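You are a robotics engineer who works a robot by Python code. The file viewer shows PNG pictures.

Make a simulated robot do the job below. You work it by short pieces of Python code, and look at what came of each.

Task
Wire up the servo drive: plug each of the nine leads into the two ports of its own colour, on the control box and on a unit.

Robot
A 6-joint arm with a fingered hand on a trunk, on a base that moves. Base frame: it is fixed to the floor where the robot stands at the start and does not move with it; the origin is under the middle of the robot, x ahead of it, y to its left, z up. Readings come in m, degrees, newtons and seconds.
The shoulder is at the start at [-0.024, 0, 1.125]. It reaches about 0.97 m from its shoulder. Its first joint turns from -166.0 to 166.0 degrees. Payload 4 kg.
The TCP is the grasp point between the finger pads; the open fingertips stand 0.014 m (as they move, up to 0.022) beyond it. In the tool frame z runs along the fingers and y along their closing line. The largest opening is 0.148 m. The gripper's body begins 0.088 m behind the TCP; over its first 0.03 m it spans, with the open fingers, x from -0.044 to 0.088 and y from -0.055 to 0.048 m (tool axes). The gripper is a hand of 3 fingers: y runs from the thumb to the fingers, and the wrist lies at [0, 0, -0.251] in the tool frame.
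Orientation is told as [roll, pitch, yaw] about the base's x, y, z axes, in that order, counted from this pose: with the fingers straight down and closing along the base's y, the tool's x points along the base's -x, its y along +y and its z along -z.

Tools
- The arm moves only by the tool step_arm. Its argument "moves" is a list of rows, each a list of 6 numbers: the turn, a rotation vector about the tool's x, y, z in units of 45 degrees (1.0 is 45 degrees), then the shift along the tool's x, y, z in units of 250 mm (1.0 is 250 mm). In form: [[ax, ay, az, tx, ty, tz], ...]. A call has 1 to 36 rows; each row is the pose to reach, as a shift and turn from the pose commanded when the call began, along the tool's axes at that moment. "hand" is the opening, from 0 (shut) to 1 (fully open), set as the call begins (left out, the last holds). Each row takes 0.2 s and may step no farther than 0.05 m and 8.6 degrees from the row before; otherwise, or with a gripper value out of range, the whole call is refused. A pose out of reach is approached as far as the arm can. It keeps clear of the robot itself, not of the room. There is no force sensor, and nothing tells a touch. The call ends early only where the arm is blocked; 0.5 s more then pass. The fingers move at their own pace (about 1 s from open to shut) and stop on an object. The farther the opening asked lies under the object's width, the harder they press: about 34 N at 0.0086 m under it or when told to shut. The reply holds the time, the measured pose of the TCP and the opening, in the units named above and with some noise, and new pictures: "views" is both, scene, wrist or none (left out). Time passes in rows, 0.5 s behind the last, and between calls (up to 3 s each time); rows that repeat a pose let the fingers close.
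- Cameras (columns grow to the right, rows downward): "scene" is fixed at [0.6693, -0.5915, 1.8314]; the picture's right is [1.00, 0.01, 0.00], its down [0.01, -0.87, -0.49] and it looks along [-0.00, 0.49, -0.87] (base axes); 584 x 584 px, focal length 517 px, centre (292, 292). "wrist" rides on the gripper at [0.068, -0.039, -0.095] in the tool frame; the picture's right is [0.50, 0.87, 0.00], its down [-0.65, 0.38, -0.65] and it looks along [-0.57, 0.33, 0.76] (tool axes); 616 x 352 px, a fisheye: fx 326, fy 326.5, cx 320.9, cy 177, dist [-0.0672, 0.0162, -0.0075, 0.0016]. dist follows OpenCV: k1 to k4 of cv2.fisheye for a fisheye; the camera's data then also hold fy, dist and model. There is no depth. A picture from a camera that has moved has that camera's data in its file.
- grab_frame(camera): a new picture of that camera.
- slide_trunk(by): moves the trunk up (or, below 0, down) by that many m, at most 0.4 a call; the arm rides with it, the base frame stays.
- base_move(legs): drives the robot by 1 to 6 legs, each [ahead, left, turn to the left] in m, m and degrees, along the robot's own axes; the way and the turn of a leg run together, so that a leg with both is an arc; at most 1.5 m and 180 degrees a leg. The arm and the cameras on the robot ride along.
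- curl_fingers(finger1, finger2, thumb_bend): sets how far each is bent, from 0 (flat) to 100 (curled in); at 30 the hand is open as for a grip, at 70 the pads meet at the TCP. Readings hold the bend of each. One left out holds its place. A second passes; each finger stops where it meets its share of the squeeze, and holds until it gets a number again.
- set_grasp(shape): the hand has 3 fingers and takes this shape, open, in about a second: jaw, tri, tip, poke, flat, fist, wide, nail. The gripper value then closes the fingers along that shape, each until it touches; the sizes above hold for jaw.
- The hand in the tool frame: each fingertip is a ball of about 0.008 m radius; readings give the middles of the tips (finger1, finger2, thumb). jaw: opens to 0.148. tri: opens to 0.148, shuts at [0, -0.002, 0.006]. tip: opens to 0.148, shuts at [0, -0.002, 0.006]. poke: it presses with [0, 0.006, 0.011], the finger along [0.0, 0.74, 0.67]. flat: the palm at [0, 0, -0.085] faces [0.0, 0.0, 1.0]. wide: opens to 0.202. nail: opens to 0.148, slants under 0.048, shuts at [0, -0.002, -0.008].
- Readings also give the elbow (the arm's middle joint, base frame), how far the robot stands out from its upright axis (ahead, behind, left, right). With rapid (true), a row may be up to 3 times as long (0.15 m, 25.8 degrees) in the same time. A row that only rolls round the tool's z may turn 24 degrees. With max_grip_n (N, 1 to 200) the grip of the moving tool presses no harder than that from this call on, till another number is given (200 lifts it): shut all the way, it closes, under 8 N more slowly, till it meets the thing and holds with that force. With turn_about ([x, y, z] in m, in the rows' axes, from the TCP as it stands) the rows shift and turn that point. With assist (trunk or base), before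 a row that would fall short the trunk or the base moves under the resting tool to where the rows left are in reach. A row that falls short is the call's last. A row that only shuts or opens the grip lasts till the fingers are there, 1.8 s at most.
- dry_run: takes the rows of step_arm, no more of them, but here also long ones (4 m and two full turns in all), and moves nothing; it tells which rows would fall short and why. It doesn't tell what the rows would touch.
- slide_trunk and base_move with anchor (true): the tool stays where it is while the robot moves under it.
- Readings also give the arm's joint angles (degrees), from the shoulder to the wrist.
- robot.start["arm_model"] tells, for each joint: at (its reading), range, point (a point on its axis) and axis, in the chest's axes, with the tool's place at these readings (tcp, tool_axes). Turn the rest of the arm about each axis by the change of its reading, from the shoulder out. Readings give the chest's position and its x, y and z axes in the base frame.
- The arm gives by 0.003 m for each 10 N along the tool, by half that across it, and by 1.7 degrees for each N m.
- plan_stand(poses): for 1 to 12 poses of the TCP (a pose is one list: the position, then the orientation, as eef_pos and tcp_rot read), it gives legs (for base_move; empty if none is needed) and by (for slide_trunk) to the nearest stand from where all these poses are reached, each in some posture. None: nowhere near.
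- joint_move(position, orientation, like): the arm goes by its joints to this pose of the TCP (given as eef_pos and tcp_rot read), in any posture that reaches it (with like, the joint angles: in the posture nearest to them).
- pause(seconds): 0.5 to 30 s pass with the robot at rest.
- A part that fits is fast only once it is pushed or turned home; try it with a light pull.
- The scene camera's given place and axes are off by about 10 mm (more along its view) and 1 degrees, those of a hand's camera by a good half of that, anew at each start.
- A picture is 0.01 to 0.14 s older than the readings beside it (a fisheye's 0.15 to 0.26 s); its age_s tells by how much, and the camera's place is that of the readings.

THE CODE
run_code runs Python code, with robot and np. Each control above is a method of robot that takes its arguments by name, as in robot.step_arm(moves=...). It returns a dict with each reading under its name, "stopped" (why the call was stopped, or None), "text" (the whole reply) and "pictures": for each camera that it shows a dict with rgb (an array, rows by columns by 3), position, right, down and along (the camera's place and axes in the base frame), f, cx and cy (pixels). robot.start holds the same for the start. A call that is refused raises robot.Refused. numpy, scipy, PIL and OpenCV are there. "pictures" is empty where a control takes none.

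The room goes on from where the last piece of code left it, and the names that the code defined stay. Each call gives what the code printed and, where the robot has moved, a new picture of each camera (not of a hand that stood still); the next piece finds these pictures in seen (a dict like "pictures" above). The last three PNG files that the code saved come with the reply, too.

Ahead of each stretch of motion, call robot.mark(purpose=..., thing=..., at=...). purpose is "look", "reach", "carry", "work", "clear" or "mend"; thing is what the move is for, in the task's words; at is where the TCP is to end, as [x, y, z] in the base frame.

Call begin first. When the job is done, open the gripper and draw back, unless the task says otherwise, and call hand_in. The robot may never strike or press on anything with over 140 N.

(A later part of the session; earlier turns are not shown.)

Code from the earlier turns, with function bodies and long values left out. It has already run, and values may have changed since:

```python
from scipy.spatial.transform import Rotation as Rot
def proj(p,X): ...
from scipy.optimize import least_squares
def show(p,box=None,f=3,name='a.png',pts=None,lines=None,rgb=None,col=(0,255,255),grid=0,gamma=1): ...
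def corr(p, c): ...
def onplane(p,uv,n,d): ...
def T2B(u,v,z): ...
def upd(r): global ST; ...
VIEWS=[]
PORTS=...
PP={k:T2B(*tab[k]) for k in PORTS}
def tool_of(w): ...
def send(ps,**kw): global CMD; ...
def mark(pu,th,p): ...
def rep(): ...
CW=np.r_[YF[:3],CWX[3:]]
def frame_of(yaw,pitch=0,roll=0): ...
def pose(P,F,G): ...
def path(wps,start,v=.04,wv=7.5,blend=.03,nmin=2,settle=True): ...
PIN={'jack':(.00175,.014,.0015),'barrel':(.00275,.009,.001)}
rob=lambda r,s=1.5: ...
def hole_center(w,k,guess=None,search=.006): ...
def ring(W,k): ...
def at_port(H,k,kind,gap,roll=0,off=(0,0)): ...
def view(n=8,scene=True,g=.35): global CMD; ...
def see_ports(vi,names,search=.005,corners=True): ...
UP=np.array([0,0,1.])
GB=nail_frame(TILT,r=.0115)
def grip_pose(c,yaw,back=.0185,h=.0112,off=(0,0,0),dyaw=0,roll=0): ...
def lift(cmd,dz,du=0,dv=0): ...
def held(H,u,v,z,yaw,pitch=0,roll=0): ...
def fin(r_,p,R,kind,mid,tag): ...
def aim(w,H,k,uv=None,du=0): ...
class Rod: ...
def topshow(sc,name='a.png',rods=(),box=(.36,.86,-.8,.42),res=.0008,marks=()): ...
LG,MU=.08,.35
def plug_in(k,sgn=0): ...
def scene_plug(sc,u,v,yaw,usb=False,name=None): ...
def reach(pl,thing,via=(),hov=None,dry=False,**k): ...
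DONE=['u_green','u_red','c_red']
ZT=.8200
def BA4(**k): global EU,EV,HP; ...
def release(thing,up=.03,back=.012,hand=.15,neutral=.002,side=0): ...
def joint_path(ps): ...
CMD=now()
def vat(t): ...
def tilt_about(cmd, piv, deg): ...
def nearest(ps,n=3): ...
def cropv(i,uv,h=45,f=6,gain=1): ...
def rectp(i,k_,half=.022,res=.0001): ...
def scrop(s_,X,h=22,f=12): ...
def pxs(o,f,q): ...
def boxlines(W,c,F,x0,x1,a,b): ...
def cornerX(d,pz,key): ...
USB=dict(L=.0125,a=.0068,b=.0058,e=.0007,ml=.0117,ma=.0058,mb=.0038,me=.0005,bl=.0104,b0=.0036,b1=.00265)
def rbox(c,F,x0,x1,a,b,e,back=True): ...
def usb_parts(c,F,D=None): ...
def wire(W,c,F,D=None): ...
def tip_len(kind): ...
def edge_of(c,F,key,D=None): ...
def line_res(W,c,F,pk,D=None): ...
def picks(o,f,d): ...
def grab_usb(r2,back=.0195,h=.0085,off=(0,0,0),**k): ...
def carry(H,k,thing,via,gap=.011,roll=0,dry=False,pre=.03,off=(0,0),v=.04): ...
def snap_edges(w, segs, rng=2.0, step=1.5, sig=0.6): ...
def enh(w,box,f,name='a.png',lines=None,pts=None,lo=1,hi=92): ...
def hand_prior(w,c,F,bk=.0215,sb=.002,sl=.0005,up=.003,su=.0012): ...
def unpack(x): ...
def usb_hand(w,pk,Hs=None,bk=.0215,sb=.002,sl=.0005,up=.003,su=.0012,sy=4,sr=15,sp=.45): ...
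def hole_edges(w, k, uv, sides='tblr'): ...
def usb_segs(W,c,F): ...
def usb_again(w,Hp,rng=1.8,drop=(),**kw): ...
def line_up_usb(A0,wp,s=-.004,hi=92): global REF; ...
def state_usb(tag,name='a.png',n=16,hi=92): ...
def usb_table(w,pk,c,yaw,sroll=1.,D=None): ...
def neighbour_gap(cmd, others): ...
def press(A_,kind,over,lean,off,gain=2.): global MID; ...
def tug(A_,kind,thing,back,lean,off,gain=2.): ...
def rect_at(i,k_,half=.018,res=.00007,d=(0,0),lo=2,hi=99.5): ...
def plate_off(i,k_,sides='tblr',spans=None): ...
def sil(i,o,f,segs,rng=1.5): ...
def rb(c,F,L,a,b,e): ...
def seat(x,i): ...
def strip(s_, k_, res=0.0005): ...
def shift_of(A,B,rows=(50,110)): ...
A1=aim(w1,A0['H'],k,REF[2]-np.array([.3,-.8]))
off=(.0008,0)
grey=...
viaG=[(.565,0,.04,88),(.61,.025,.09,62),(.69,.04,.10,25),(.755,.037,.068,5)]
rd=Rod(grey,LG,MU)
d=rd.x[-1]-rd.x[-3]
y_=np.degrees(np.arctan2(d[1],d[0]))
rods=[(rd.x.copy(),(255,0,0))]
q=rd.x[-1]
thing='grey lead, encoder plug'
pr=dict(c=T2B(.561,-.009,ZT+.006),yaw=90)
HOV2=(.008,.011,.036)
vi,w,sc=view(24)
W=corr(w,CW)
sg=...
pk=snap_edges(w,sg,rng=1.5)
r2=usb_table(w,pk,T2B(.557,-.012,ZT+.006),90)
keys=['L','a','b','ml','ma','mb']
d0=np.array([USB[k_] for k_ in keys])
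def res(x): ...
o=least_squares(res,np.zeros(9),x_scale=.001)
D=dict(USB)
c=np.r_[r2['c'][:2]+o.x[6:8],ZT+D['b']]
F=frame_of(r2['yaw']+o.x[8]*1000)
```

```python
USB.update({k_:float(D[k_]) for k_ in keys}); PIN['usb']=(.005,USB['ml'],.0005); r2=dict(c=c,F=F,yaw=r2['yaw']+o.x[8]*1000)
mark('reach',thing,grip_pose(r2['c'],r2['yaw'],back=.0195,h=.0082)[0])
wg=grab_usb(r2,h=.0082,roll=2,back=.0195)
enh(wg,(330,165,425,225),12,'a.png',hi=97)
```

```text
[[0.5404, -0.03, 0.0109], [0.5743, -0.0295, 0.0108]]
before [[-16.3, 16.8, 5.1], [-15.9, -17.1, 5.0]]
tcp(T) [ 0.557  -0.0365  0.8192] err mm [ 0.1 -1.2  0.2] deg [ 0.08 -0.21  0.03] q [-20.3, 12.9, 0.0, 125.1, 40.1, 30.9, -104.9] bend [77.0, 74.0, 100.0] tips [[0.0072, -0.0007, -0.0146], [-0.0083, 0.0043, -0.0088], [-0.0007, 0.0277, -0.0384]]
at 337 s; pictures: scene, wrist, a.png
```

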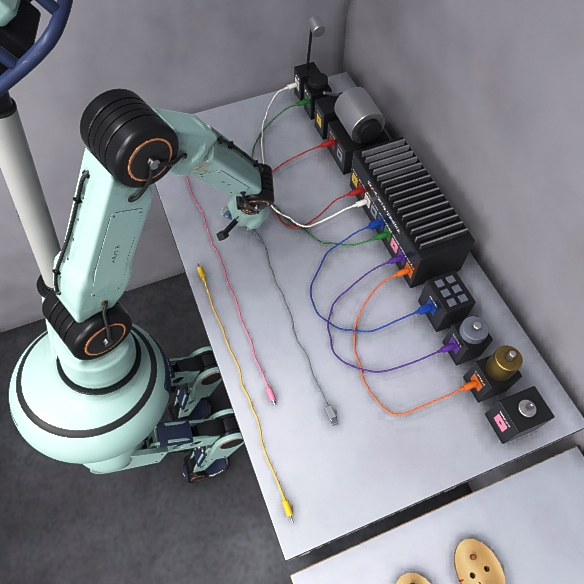

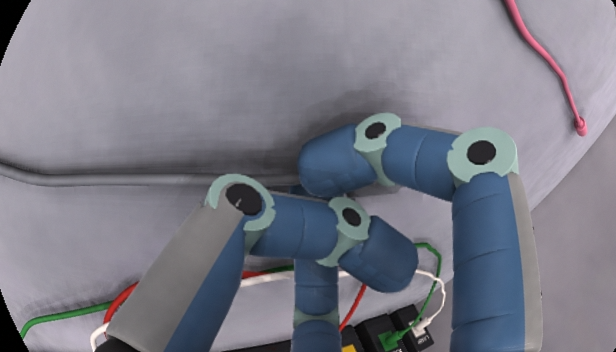

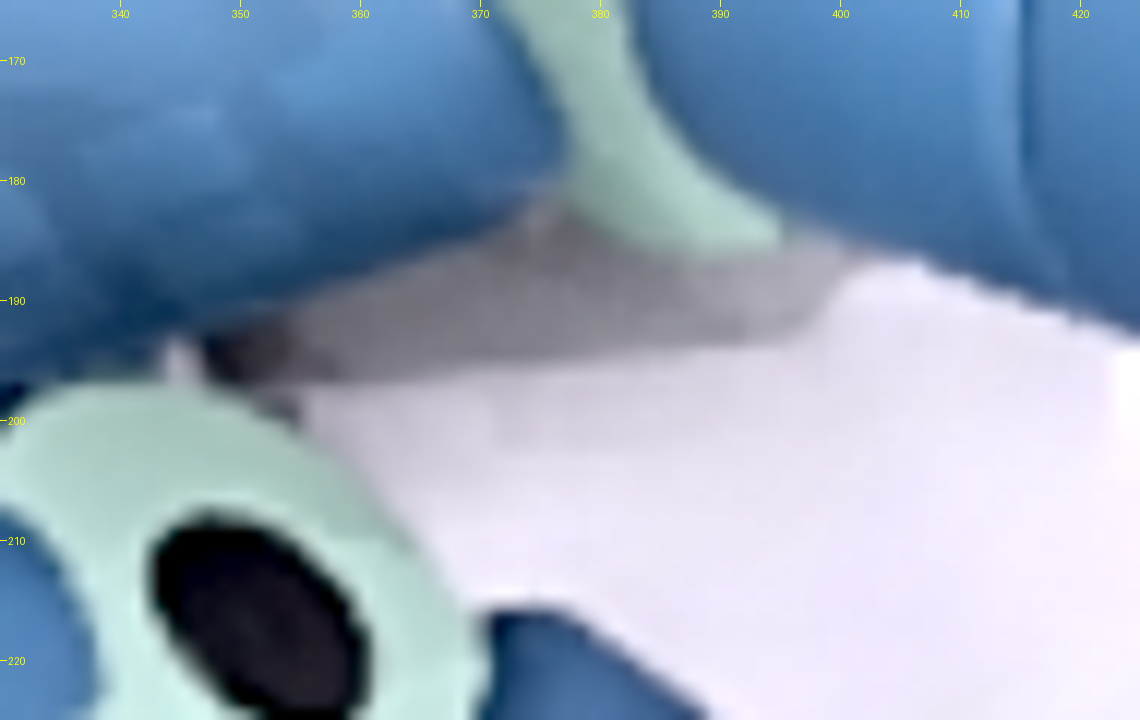

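```python
mark('mend',thing,CMD[0])
upd(robot.curl_fingers(finger1=68,finger2=68)); rep()
vi,w,sc=view(20,False,None); W=corr(w,CW); enh(w,(290,140,430,230),8,'a.png',hi=99,lines=wire(W,r2['c'],r2['F'])); enh(w,(290,140,430,230),8,'b.png',hi=99)
```

```text
tcp(T) [ 0.558  -0.0379  0.8255] err mm [ 1.1 -2.6  6.5] deg [ 0.21 -0.36 -0.03] q [-20.1, 12.2, 0.0, 124.9, 39.4, 31.5, -104.2] bend [70.0, 73.0, 100.0] tips [[0.0127, 0.0061, -0.0015], [-0.0048, 0.0042, -0.0027], [-0.0002, 0.0279, -0.04]]
at 338 s; pictures: scene, wrist, a.png, b.png
```

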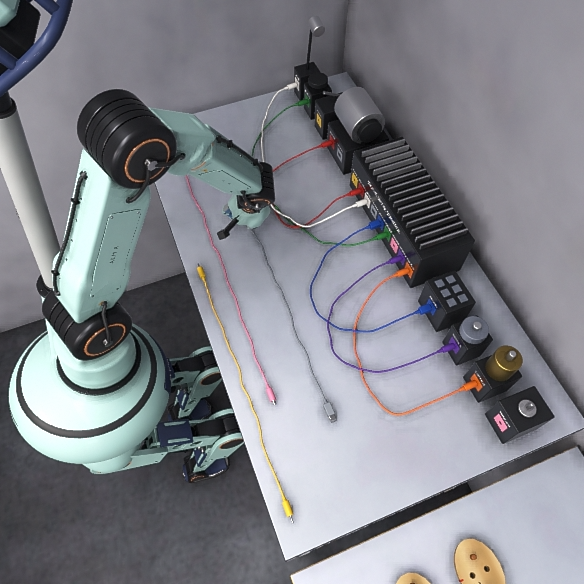

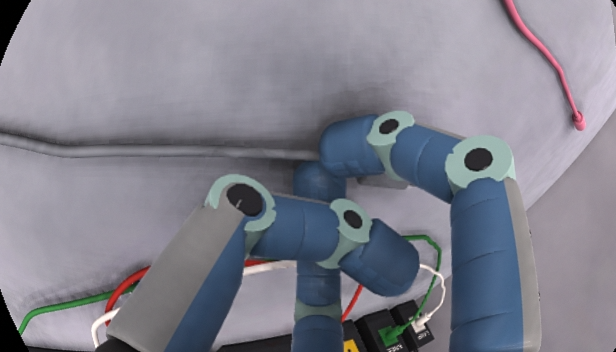

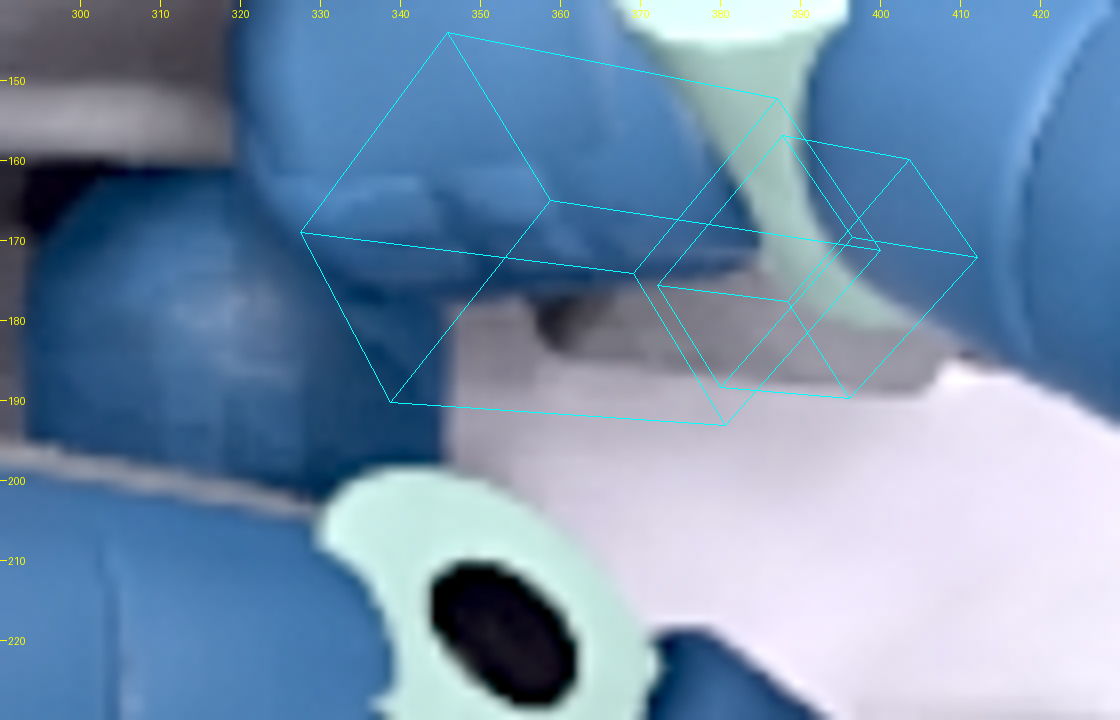

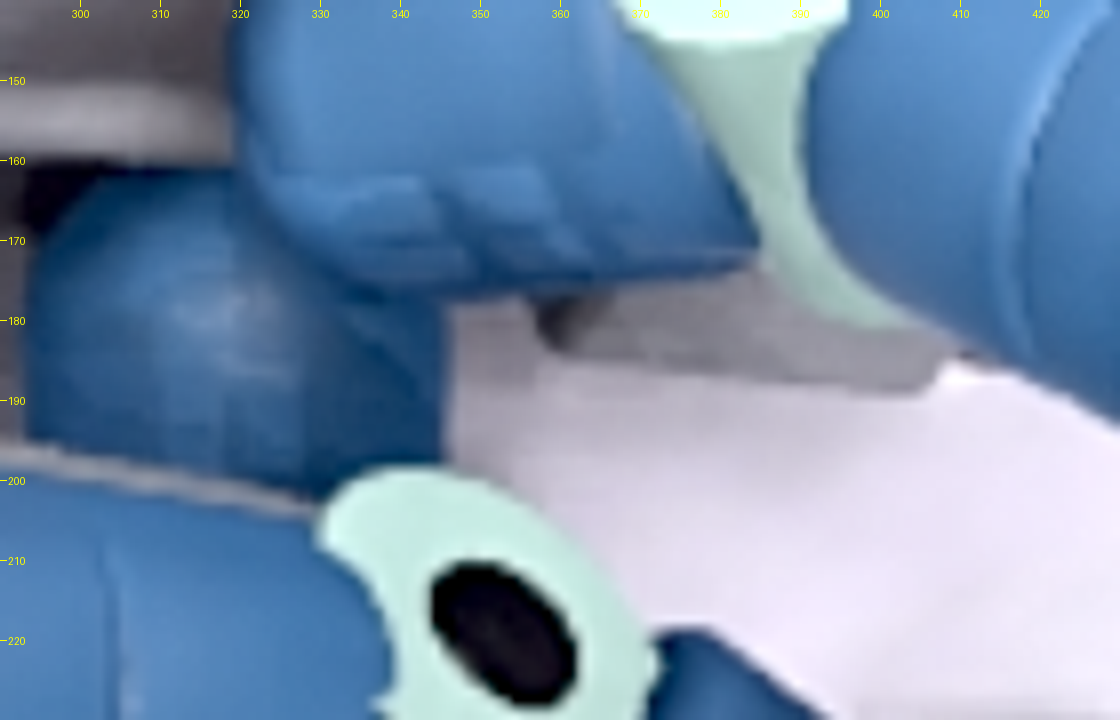

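```python
hv=grip_pose(r2['c'],r2['yaw'],off=(.013,.013,.036),back=.0195,h=.0089); mark('mend',thing,hv[0])
n0=lift(CMD,.008); ps=[n0,n0]+path([lift(n0,.02),hv],n0,.015,8,.01)
send(ps,hand=.15,max_grip_n=28); upd(robot.curl_fingers(thumb_bend=100)); rep()
vi,w,sc=view(24); W=corr(w,CW); enh(w,(250,100,360,175),10,'a.png',lines=wire(W,r2['c'],r2['F']),hi=99); enh(w,(250,100,360,175),10,'b.png',hi=99)
```

```text
tcp(T) [ 0.5441 -0.0232  0.8544] err mm [-0.1 -0.8 -1.3] deg [-0.16  0.3   0.05] q [-23.8, 7.2, 0.0, 126.3, 35.0, 31.5, -96.4] bend [70.0, 70.0, 100.0] tips [[0.0159, 0.0097, -0.009], [-0.0171, 0.0097, -0.0086], [-0.0005, 0.0283, -0.0386]]
at 341 s; pictures: scene, wrist, a.png, b.png
```

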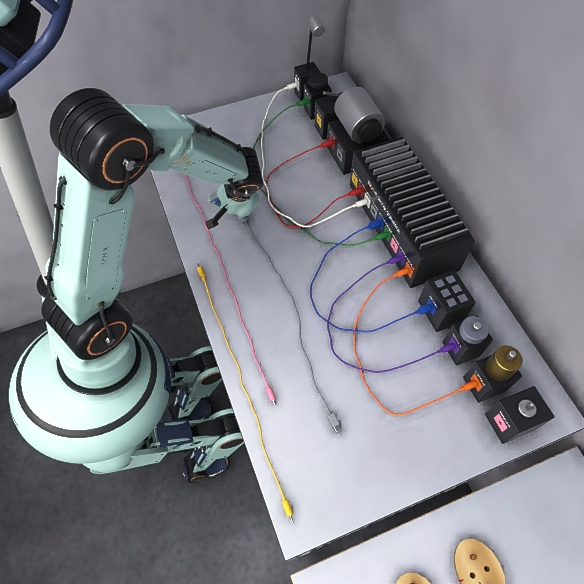

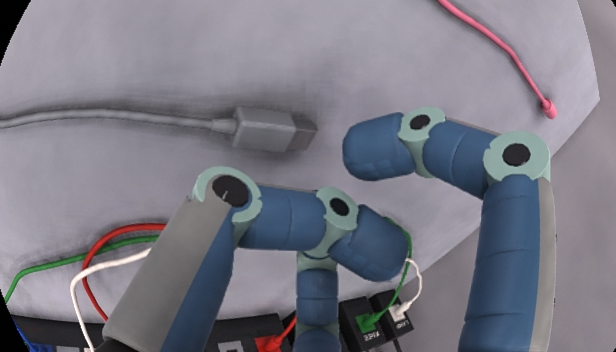

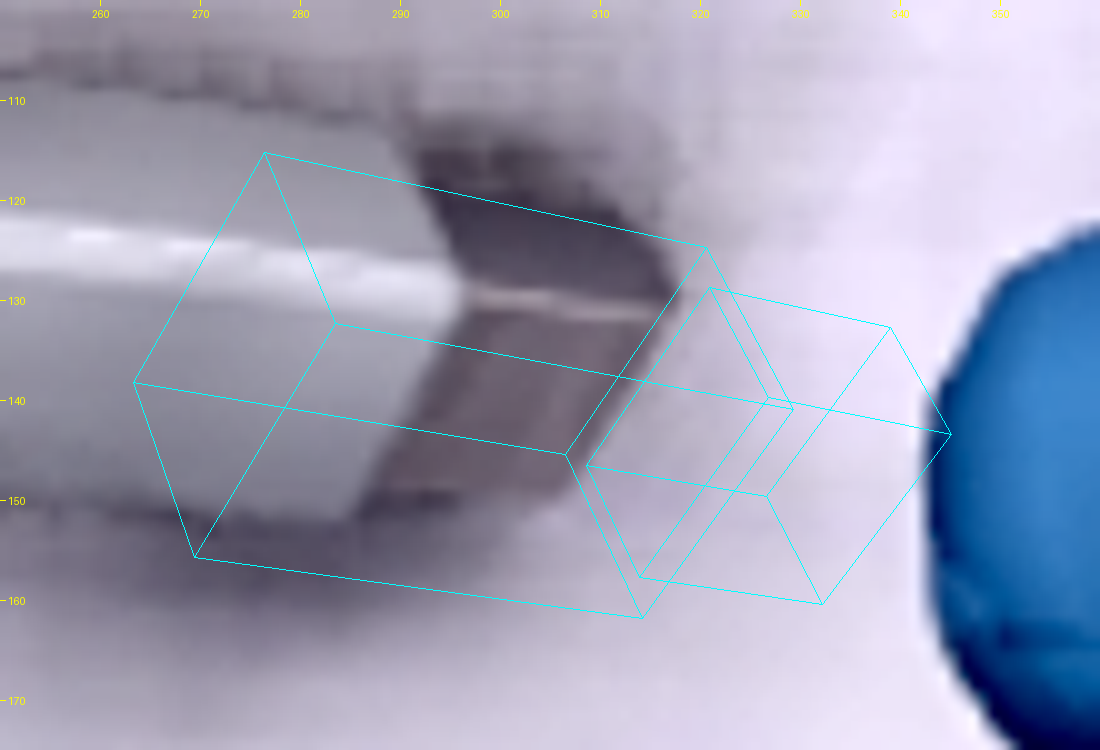

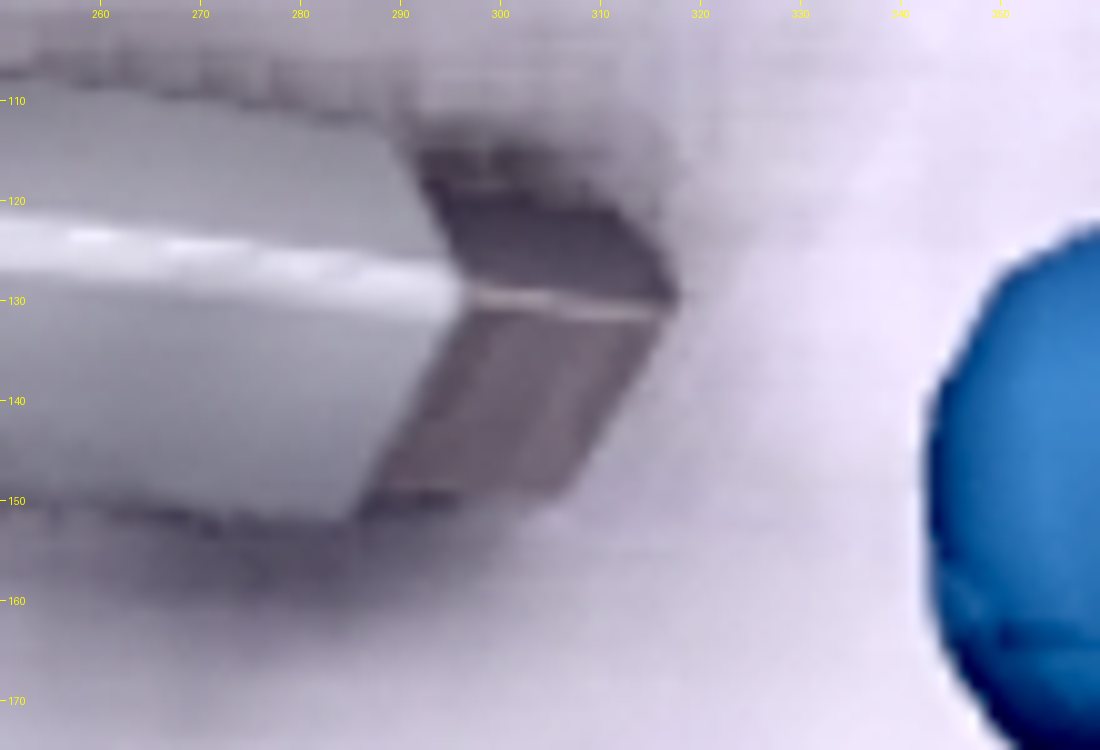

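```python
enh(w,(210,95,330,165),9,'b.png',hi=99)
c0=onplane(W,np.array([(268,130)]),UP,ZT+.006)[0]
sg=picks((250,100),10,{'bx+-':[(10,78),(340,122)],'bx-+':[(20,505),(320,520)],'b+y+':[(452,335),(365,495)],'b++z':[(405,160),(455,265)],'m+y+':[(660,335),(578,480)],'mx-+':[(390,490),(520,500)],'mx+-':[(450,195),(600,208)],'m++z':[(635,230),(672,285)]})
pk=snap_edges(w,sg,rng=1.5); pk.update(picks((250,100),10,{'bx++':[(20,240),(220,265),(400,287)],'mx++':[(490,297),(630,311)]}))
r2=usb_table(w,pk,c0,96)
enh(w,(210,95,330,165),9,'a.png',lines=wire(W,r2['c'],r2['F']),pts=[q for Q in pk.values() for q in Q],hi=99)
```

```text
box plug [ 0.5552 -0.0324  0.8257] yaw 94.0 roll 0.2 cost 39.8 [ 1.3 -0.2 -0.1 -0.4 -0.1  0.3 -0.2 -0.1  0.2  0.4 -0.1  0.1  0.1 -0.5
 -0.4 -1.5  0.9  0.5  0.3  0.2  0.1  0.5  0.2  0.3  0.3  0.3  0.4  0.4
  0.3 -0.   0.1  0.3  0.2 -0.  -0.5 -0.1 -0.1 -0.1  0.1 -0.4 -0.2 -0.3
 -0.3 -0.2 -0.3 -0.3 -0.3 -0.4 -0.7 -0.4 -0.2  0.   0.1 -0.6 -0.   0.5
 -0.4 -0.1  0.2  0.9  2.1  1.9  0.   0.   0.  -0.6 -0.1]
at 341 s; pictures: b.png, a.png
```

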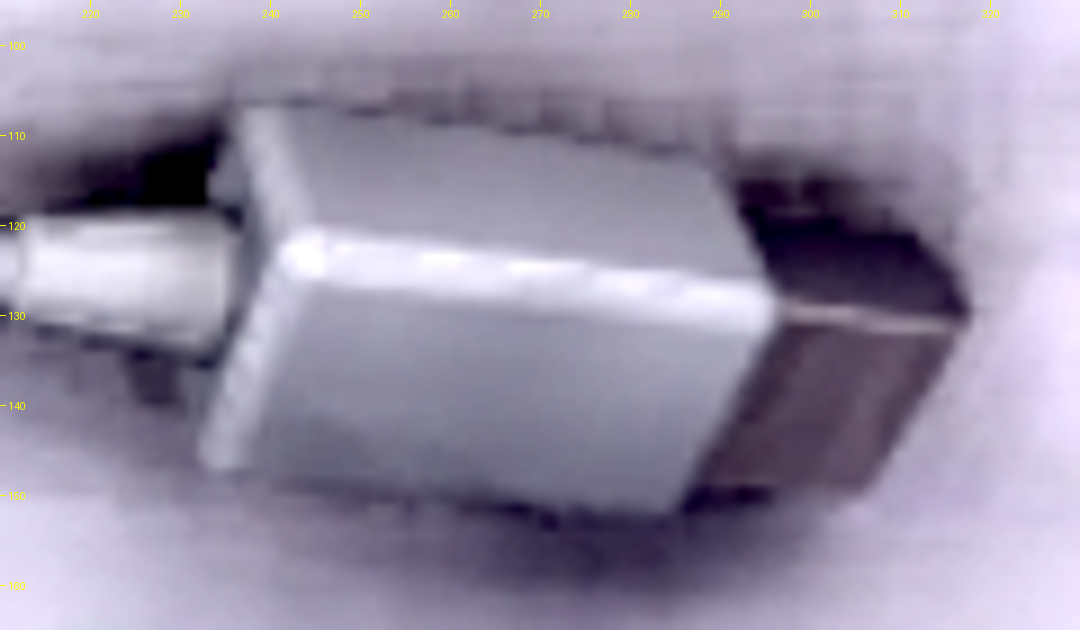

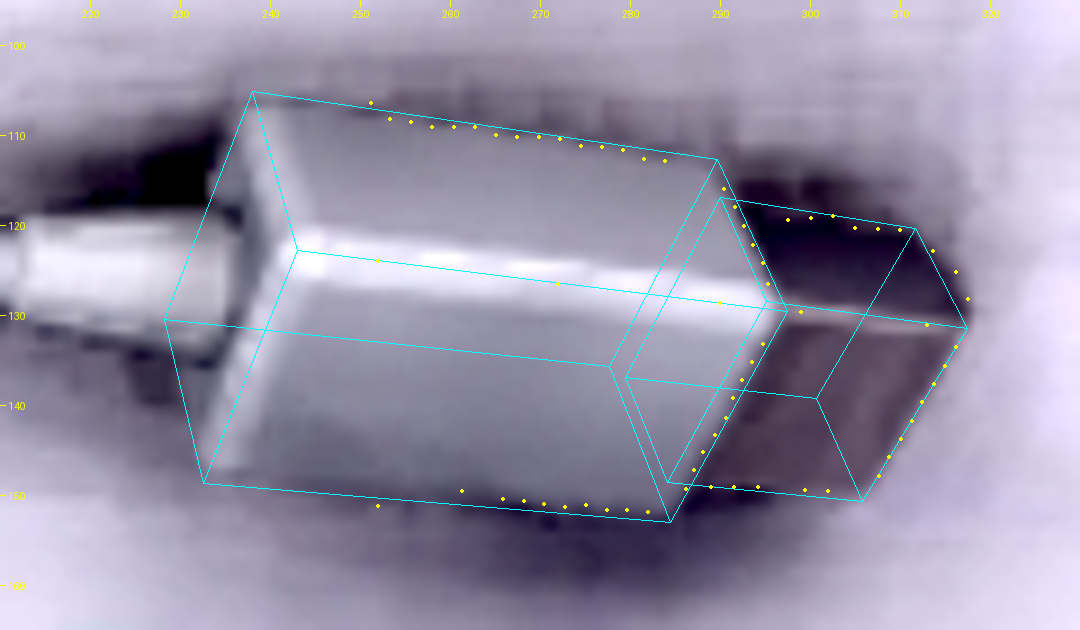

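```python
mark('mend',thing,grip_pose(r2['c'],r2['yaw'],back=.0205,h=.008)[0])
wg=grab_usb(r2,h=.008,roll=0,back=.0205)
enh(wg,(330,165,425,225),12,'a.png',hi=97)
```

```text
[[0.5402, -0.0521, 0.0113], [0.5731, -0.0497, 0.0111]]
before [[-18.7, 16.3, 5.6], [-18.5, -16.7, 5.4]]
tcp(T) [ 0.5566 -0.0559  0.8194] err mm [-0.2 -0.9  0.6] deg [ 0.22 -0.23  0.01] q [-17.5, 12.0, 0.0, 126.7, 41.5, 31.3, -113.0] bend [77.0, 77.0, 100.0] tips [[0.0081, 0.0006, -0.0156], [-0.0079, -0.0005, -0.0165], [0.0002, 0.0281, -0.04]]
at 344 s; pictures: scene, wrist, a.png
```

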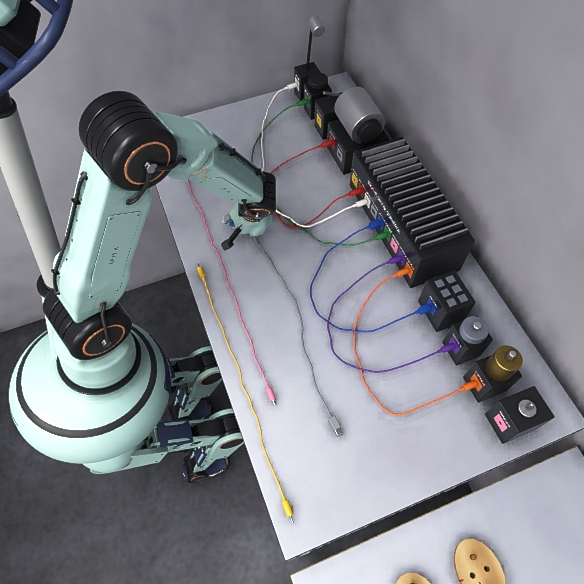

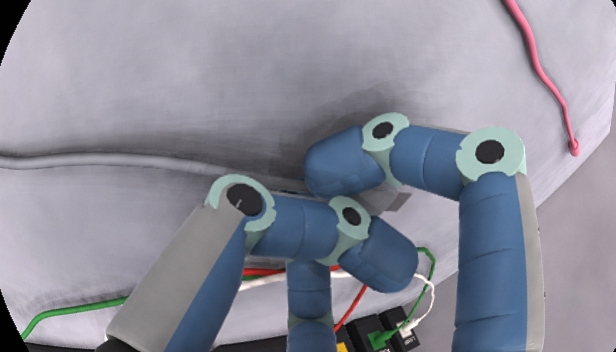

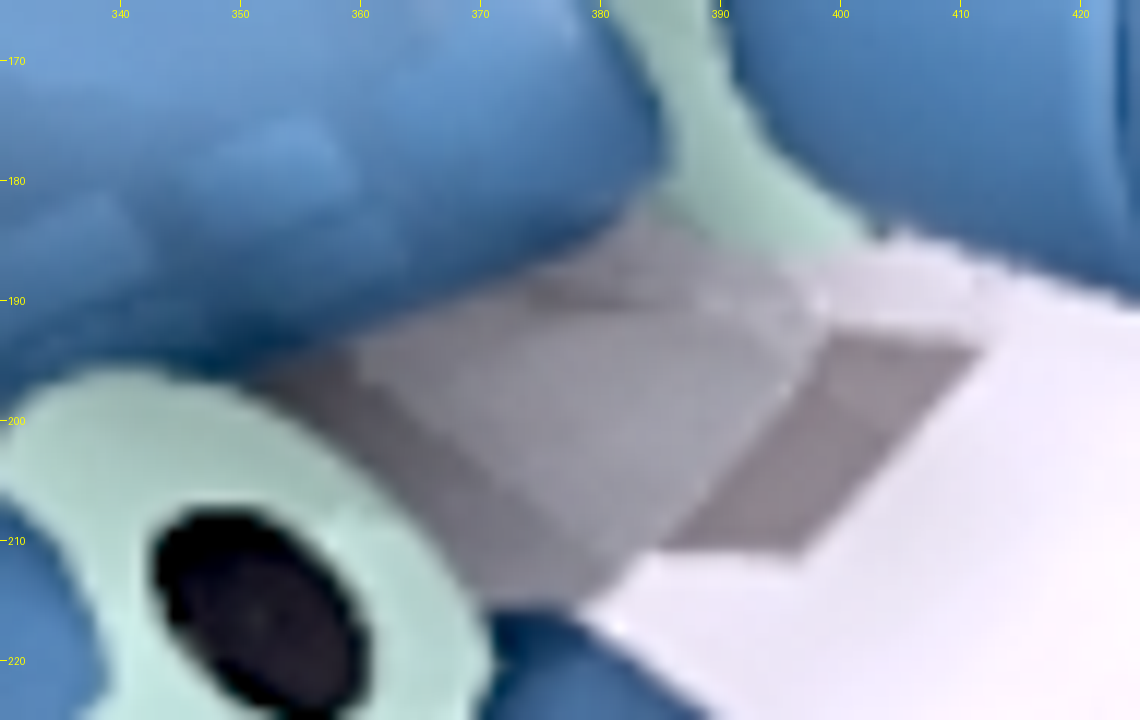

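```python
W=corr(wg,CW)
sg=picks((330,165),12,{'b+y+':[(805,370),(615,580)],'m+y+':[(970,372),(820,540)],'mx-+':[(665,550),(780,560)],'mx++':[(845,332),(960,345)]})
pk=snap_edges(wg,sg); pk.update(picks((330,165),12,{'bx++':[(540,297),(640,305)]})); Hg=usb_hand(wg,pk,sr=30,bk=.0235)
enh(wg,(330,165,425,225),12,'a.png',hi=97,lines=wire(W,Hg['c'],Hg['F']),pts=Hg['E'][:,1:])
for gap in(.011,0,-.012,-.018): print(gap,neighbour_gap(at_port(Hg,'u_grey','usb',gap),['u_red']))
k='u_grey'; viaG=[(.56,-.025,.04,90),(.61,.02,.09,62),(.69,.04,.10,25),(.752,.037,.068,5)]
wps=[held(Hg,q[0],q[1],ZT+q[2],q[3]) for q in viaG]+[at_port(Hg,k,'usb',.034),at_port(Hg,k,'usb',.011),at_port(Hg,k,'usb',-.02)]; ps=path(wps,CMD,.04,7.5,.025); _=joint_path(ps)
```

```text
box tip [-1.6 43.2  6.9] px [400.4 196.6] c rel. tips [24.9  0.3 -4.2] yaw -2.1 tilt 23.0 roll 3.2 rms 0.23 n 31 world [ 0.5559 -0.0375  0.8304] [91.9  1.2 -3.4]
priors [-0.2  1.  -0.7 -0.5  0.1] sd mm [0.4 0.6 0.7] deg [0.4 0.7 0.6]
0.011 {'u_red': (np.float64(11.5), [0.034, 0.02, -0.02])}
0 {'u_red': (np.float64(8.8), [0.034, 0.02, -0.02])}
-0.012 {'u_red': (np.float64(7.4), [0.034, 0.02, -0.02])}
-0.018 {'u_red': (np.float64(7.4), [0.034, 0.02, -0.02])}
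min |j5| 26 max step [ 2.  5.  6.  8.  3. 14.] range [ -34.    7.   77.  -27.   26. -107.] [-18.  35. 125.  38.  37.  50.] err 0.0
at 344 s; pictures: a.png
```

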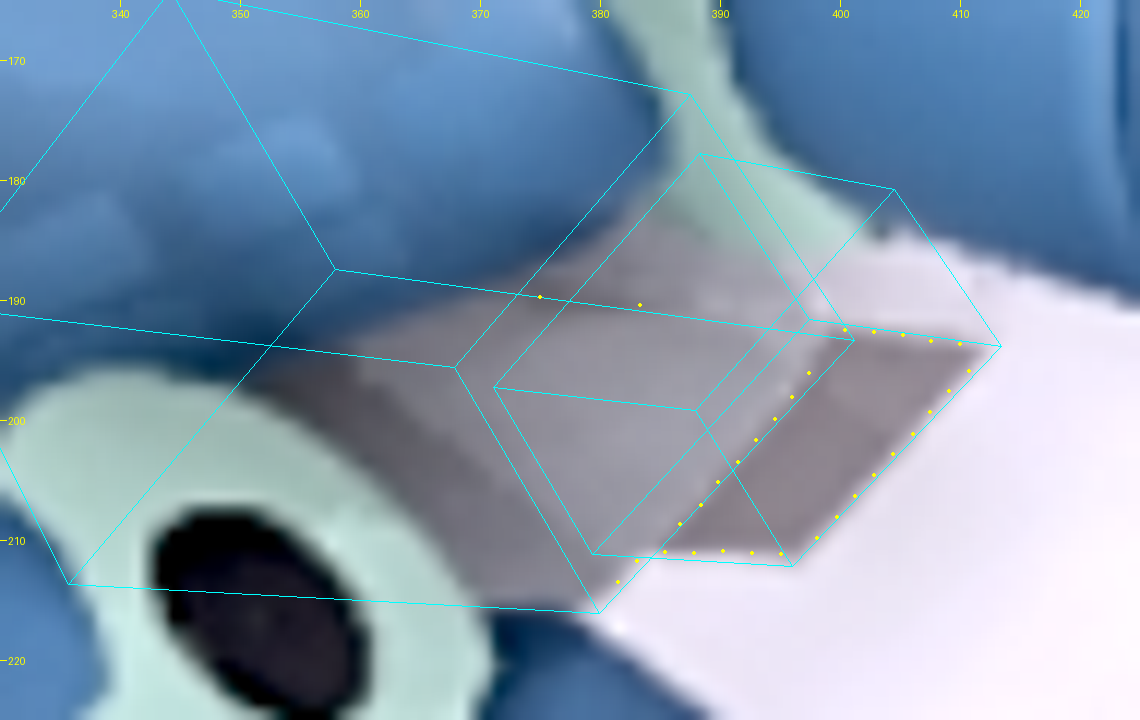

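```python
carry(Hg,k,thing,viaG,gap=.017,pre=.034,off=(0,-.002))
vi,w,sc=view(24,True); see_ports(vi,[a for a in PORTS if a not in DONE]); BA4(); W=corr(w,CW)
H=usb_again(w,Hg,rng=2.5,sr=30); uv,s_,Xc=hole_center(w,k,search=.004); uv2=hole_edges(w,k,uv); print(uv,uv2,s_)
A0=aim(w,H,k,uv2)
enh(w,(340,175,445,230),11,'a.png',lines=wire(W,H['c'],H['F'])+[ring(W,k)-proj(W,PP[k])+uv2],pts=H['E'][:,1:]); enh(w,(340,175,445,230),11,'b.png'); topshow(sc,'c.png',res=.001)
```

```text
clear: box 0.039 table 0.011 wall 0.292 rows 18
tcp(T) [0.7812 0.0374 0.8519] err mm [-0.5  1.3  1. ] deg [ 0.19 -0.21  0.34] q [-31.9, 30.4, 0.0, 86.5, -26.1, 33.5, 48.0] bend [77.0, 77.0, 100.0] tips [[0.0081, 0.0006, -0.0156], [-0.0077, 0.0002, -0.0163], [-0.0004, 0.0279, -0.0418]]
['u_grey 0.83 [ 0.4 -0.7]']
cost 196.2 n 702 CW [ 0.0012  0.0014  0.0031 -0.0001  0.0033 -0.0029] sd [0.0002 0.0006 0.0006 0.0006 0.0008 0.0006]
  TH 22.12 U0 0.8411 ZP 0.8633 ZA 0.8254 [0.0009 0.0006 0.0007 0.0008] stand [-0.0018 -0.0025  0.0029  0.0045 -0.0037  0.01   -0.0008 -0.     -0.001 ] intr [-0.  0.  0.] HS 0.01461 pitch 0.03500
box tip [-1.7 43.5  6.5] px [400.9 197.7] c rel. tips [24.6  0.1 -3.7] yaw -1.6 tilt 23.1 roll 9.7 rms 0.41 n 18 world [0.8003 0.0355 0.8623] [ 0.6  0.  -6.4]
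priors [ 1.1 -0.9  0.5 -0.4  0.3] sd mm [0.3 0.4 0.4] deg [0.9 1.2 0.7]
{'t': np.float64(-0.7), 'b': np.float64(0.05), 'l': np.float64(-0.8), 'r': np.float64(-0.65)}
[421.97534934 200.62419487] [421.48061386 200.14542669] 0.8326711
hole px [421.5 200.1] score 1.00 map off [ 0.   0.2 -1.1] tip-hole [-16.98   0.02   0.03] ray [ 0.83 -0.37 -0.4 ]
at 348 s; pictures: scene, wrist, a.png, b.png, c.png
```

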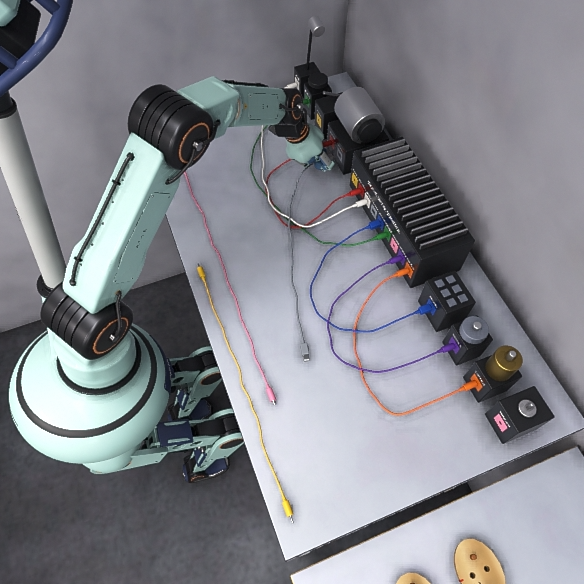

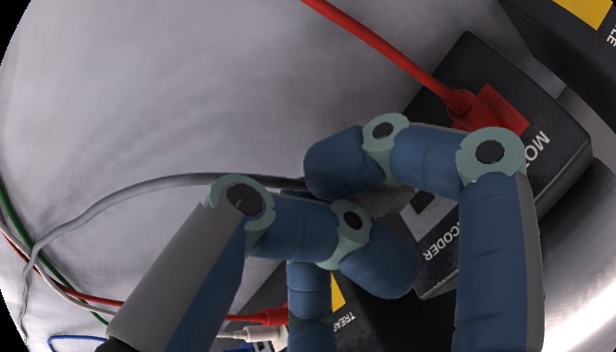

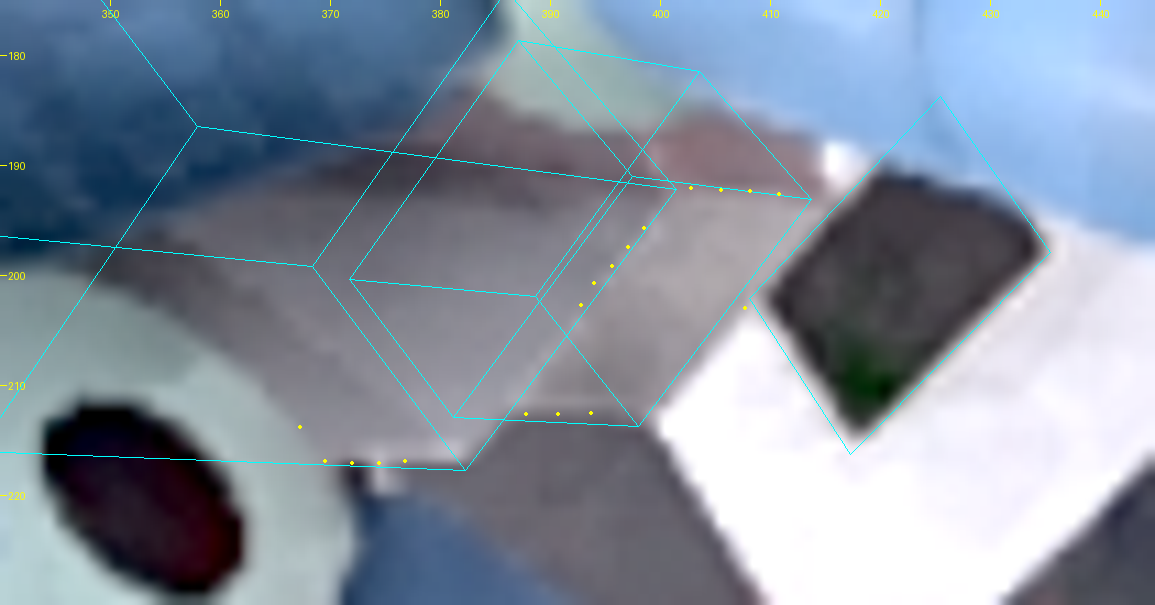

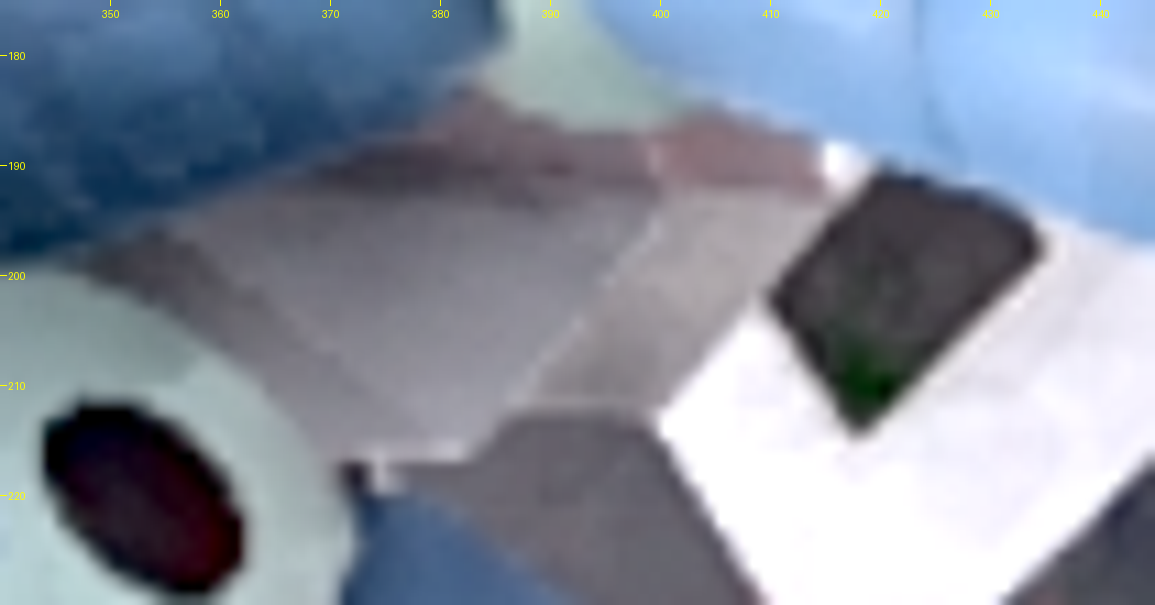

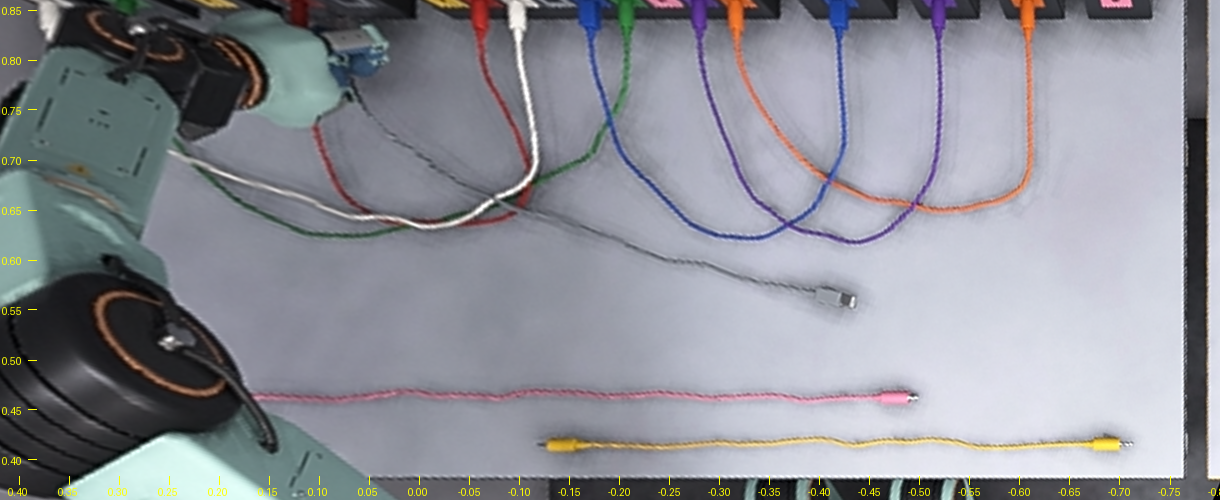

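```python
a=w['f32'][183:222,378:440]; l,h=np.percentile(a,3),np.percentile(a,99.5); print(l,h)
show(w,(375,180,445,225),16,'a.png',rgb=(np.clip((w['f32']-l)/(h-l),0,1)*255).astype(np.uint8),grid=10)
```

```text
18.982916666666668 96.36395833333331
at 348 s; pictures: a.png
```

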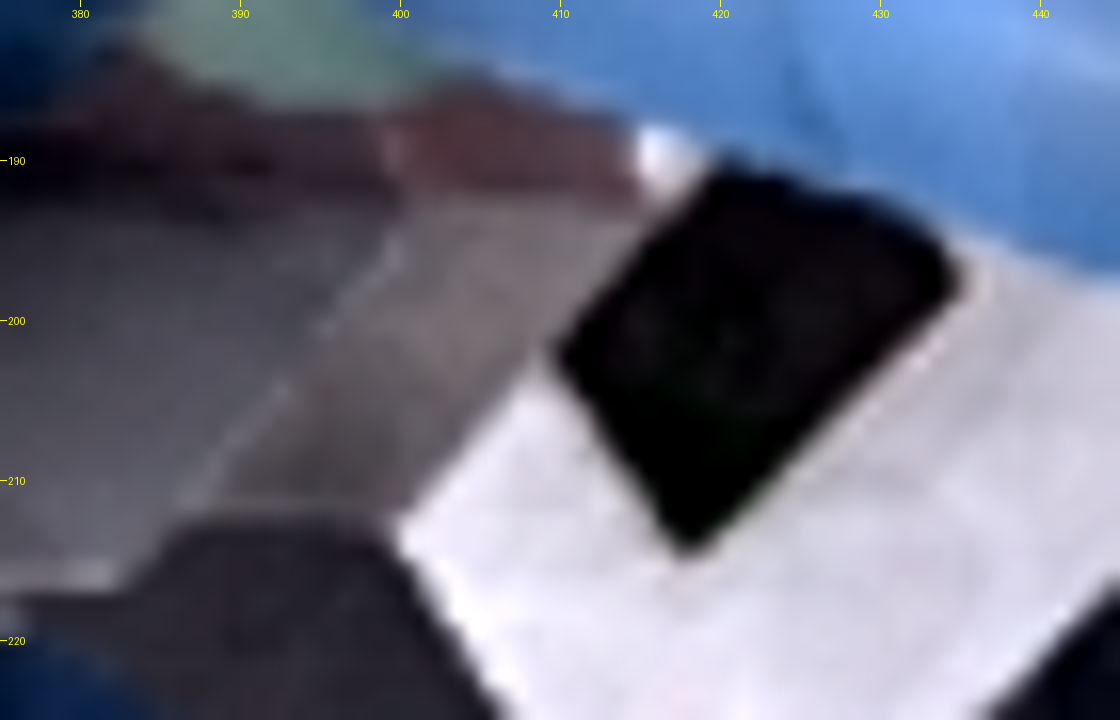

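```python
sg=picks((375,180),16,{'m+y+':[(410,510),(520,388)],'mx-+':[(215,517),(370,522)],'mx++':[(430,192),(620,203)],'m++z':[(630,135),(640,175)]})
pk=snap_edges(w,sg,rng=1.2); pk.update(picks((375,180),16,{'b+y+':[(392,258),(335,322),(285,392),(215,472),(150,560)],'bx-+':[(10,592),(90,590)],'b++z':[(385,140),(398,175)]})); pk['m+y+']+=picks((375,180),16,{0:[(645,235)]})[0]
pk['bx++']=picks((340,175),11,{0:[(330,178),(450,186),(560,193)]})[0]
H=usb_hand(w,pk,Hg,sr=30,bk=.0245,sb=.0015,up=.004); uv2=np.array([422.0,199.8]); A0=aim(w,H,k,uv2)
enh(w,(340,175,445,230),11,'a.png',lines=wire(W,H['c'],H['F'])+[ring(W,k)-proj(W,PP[k])+uv2],pts=H['E'][:,1:]); print(line_res(W,H['c'],H['F'],pk).round(1))
```

```text
box tip [ 1.6 41.8  3.2] px [404.  196.8] c rel. tips [21.7 -0.2 -2.6] yaw 2.2 tilt 21.6 roll 4.8 rms 0.27 n 30 world [0.7973 0.037  0.864 ] [ 4.4  1.8 -1.7]
priors [ 0.8 -1.1  1.9  0.6  0.2] sd mm [0.4 0.5 0.6] deg [0.5 0.7 0.5]
hole px [422.  199.8] score 1.00 map off [ 0.   0.6 -1. ] tip-hole [-20.     2.71   2.42] ray [ 0.84 -0.37 -0.4 ]
[ 0.1  0.1  0.   0.   0.  -0.1 -0.4 -0.4 -0.3 -0.3 -0.3  0.1  0.3  0.4
  0.2 -0.3  1.4  0.3  0.1  0.3  0.   0.2 -0.1  0.   0.2  0.4 -0.2 -0.3
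 -0.2  0. ]
at 348 s; pictures: a.png
```

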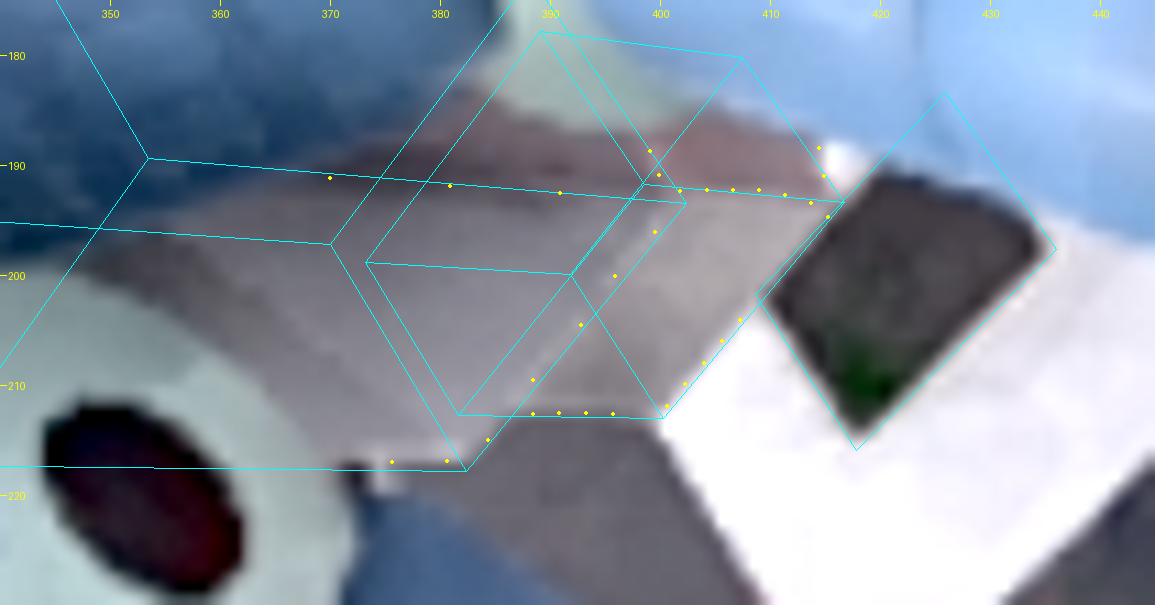

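```python
def joint_hand(ws,pks,Hs,bk=.0235,sb=.0015,up=.0035,su=.0008,sl=.0005,slip=.0004):
    Ws=[corr(w_,CW) for w_ in ws]; T=[tool_of(w_) for w_ in ws]; M=[np.array(w_['st']['fingertips'][:2]).mean(0) for w_ in ws]
    def cf(x,j): y=x[6*j:6*j+6]; p,R=T[j]; return p+R@(Hs[j]['ct']+y[:3]),R@Rot.from_rotvec(y[3:]*20).as_matrix()@Hs[j]['Ft']
    def f(x):
        out=[]; Q=[]
        for j in range(len(ws)):
            c,F=cf(x,j); out.append(rob(line_res(Ws[j],c,F,pks[j])/.45,1.5)); Q.append(np.array(hand_prior(ws[j],c,F,bk,1,1,up,1)))
        return np.r_[np.concatenate(out),np.mean(Q,0)/[sl,su,sb],(Q[0]-Q[-1])/slip]
    o=least_squares(f,np.zeros(6*len(ws)),x_scale=.001); res_=[]
    for j in range(len(ws)):
        c,F=cf(o.x,j); E=np.array([(0,)+tuple(q) for Q in pks[j].values() for q in Q]); r_=dict(c=c,F=F,E=E,W=Ws[j],n=len(E),rms=np.sqrt(np.mean(line_res(Ws[j],c,F,pks[j])**2)),pk=pks[j]); r_=fin(r_,*T[j],'usb',M[j],'joint'); res_.append(r_)
    print('priors',o.fun[-6:].round(1)); return res_[-1]
H=joint_hand([wg,w],[Hg['pk'],pk],[Hg,H]); A0=aim(w,H,k,uv2)
```

```text
joint tip [ 0.2 41.4  4.8] px [400.8 196.1] c rel. tips [22.4 -0.1 -2.8] yaw 0.3 tilt 23.2 roll 2.0 rms 0.59 n 31 world [ 0.5553 -0.0402  0.8317] [94.3  0.9 -2.2]
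joint tip [ 1.3 42.   3.6] px [403.9 196.8] c rel. tips [22.1 -0.2 -2.8] yaw 2.0 tilt 21.7 roll 5.0 rms 0.37 n 30 world [0.7977 0.0368 0.8639] [ 4.1  1.6 -1.8]
priors [ 0.6 -0.9  0.8 -0.8  0.1 -0.8]
hole px [422.  199.8] score 1.00 map off [ 0.   0.6 -1. ] tip-hole [-19.58   2.45   2.19] ray [ 0.84 -0.37 -0.4 ]
at 348 s; pictures: none, as the robot has not moved
```

```python
A1,H2,w1=line_up_usb(A0,w,s=-.005,hi=99)
```

```text
tcp(T) [0.7966 0.0383 0.8528] err mm [ 0.1 -0.8  0.6] deg [ 0.21 -0.   -0.01] q [-30.9, 32.8, 0.0, 81.2, -21.6, 36.8, 47.6] bend [77.0, 77.0, 100.0] tips [[0.0081, 0.0006, -0.0156], [-0.0077, 0.0002, -0.0163], [0.0003, 0.0279, -0.0406]]
track 0.96 [-0.22  1.1 ] [406.52 196.73]
box tip [ 2.3 41.6  2.5] px [405.  196.8] c rel. tips [21.2 -0.4 -3.3] yaw 3.6 tilt 20.0 roll 5.6 rms 0.35 n 31 world [0.8124 0.0374 0.8651] [ 1.5  1.9 -0.6]
priors [1.5 0.8 1.8 0.9 0.4] sd mm [0.3 0.3 0.4] deg [0.4 0.9 0.6]
hole px [406.5 196.7] score 1.00 map off [0.  0.3 0.1] tip-hole [-4.08  1.22  1.51] ray [ 0.76 -0.44 -0.47]
tip px before [[403.9 196.8]]
at 350 s; pictures: scene, wrist, a.png, b.png
```

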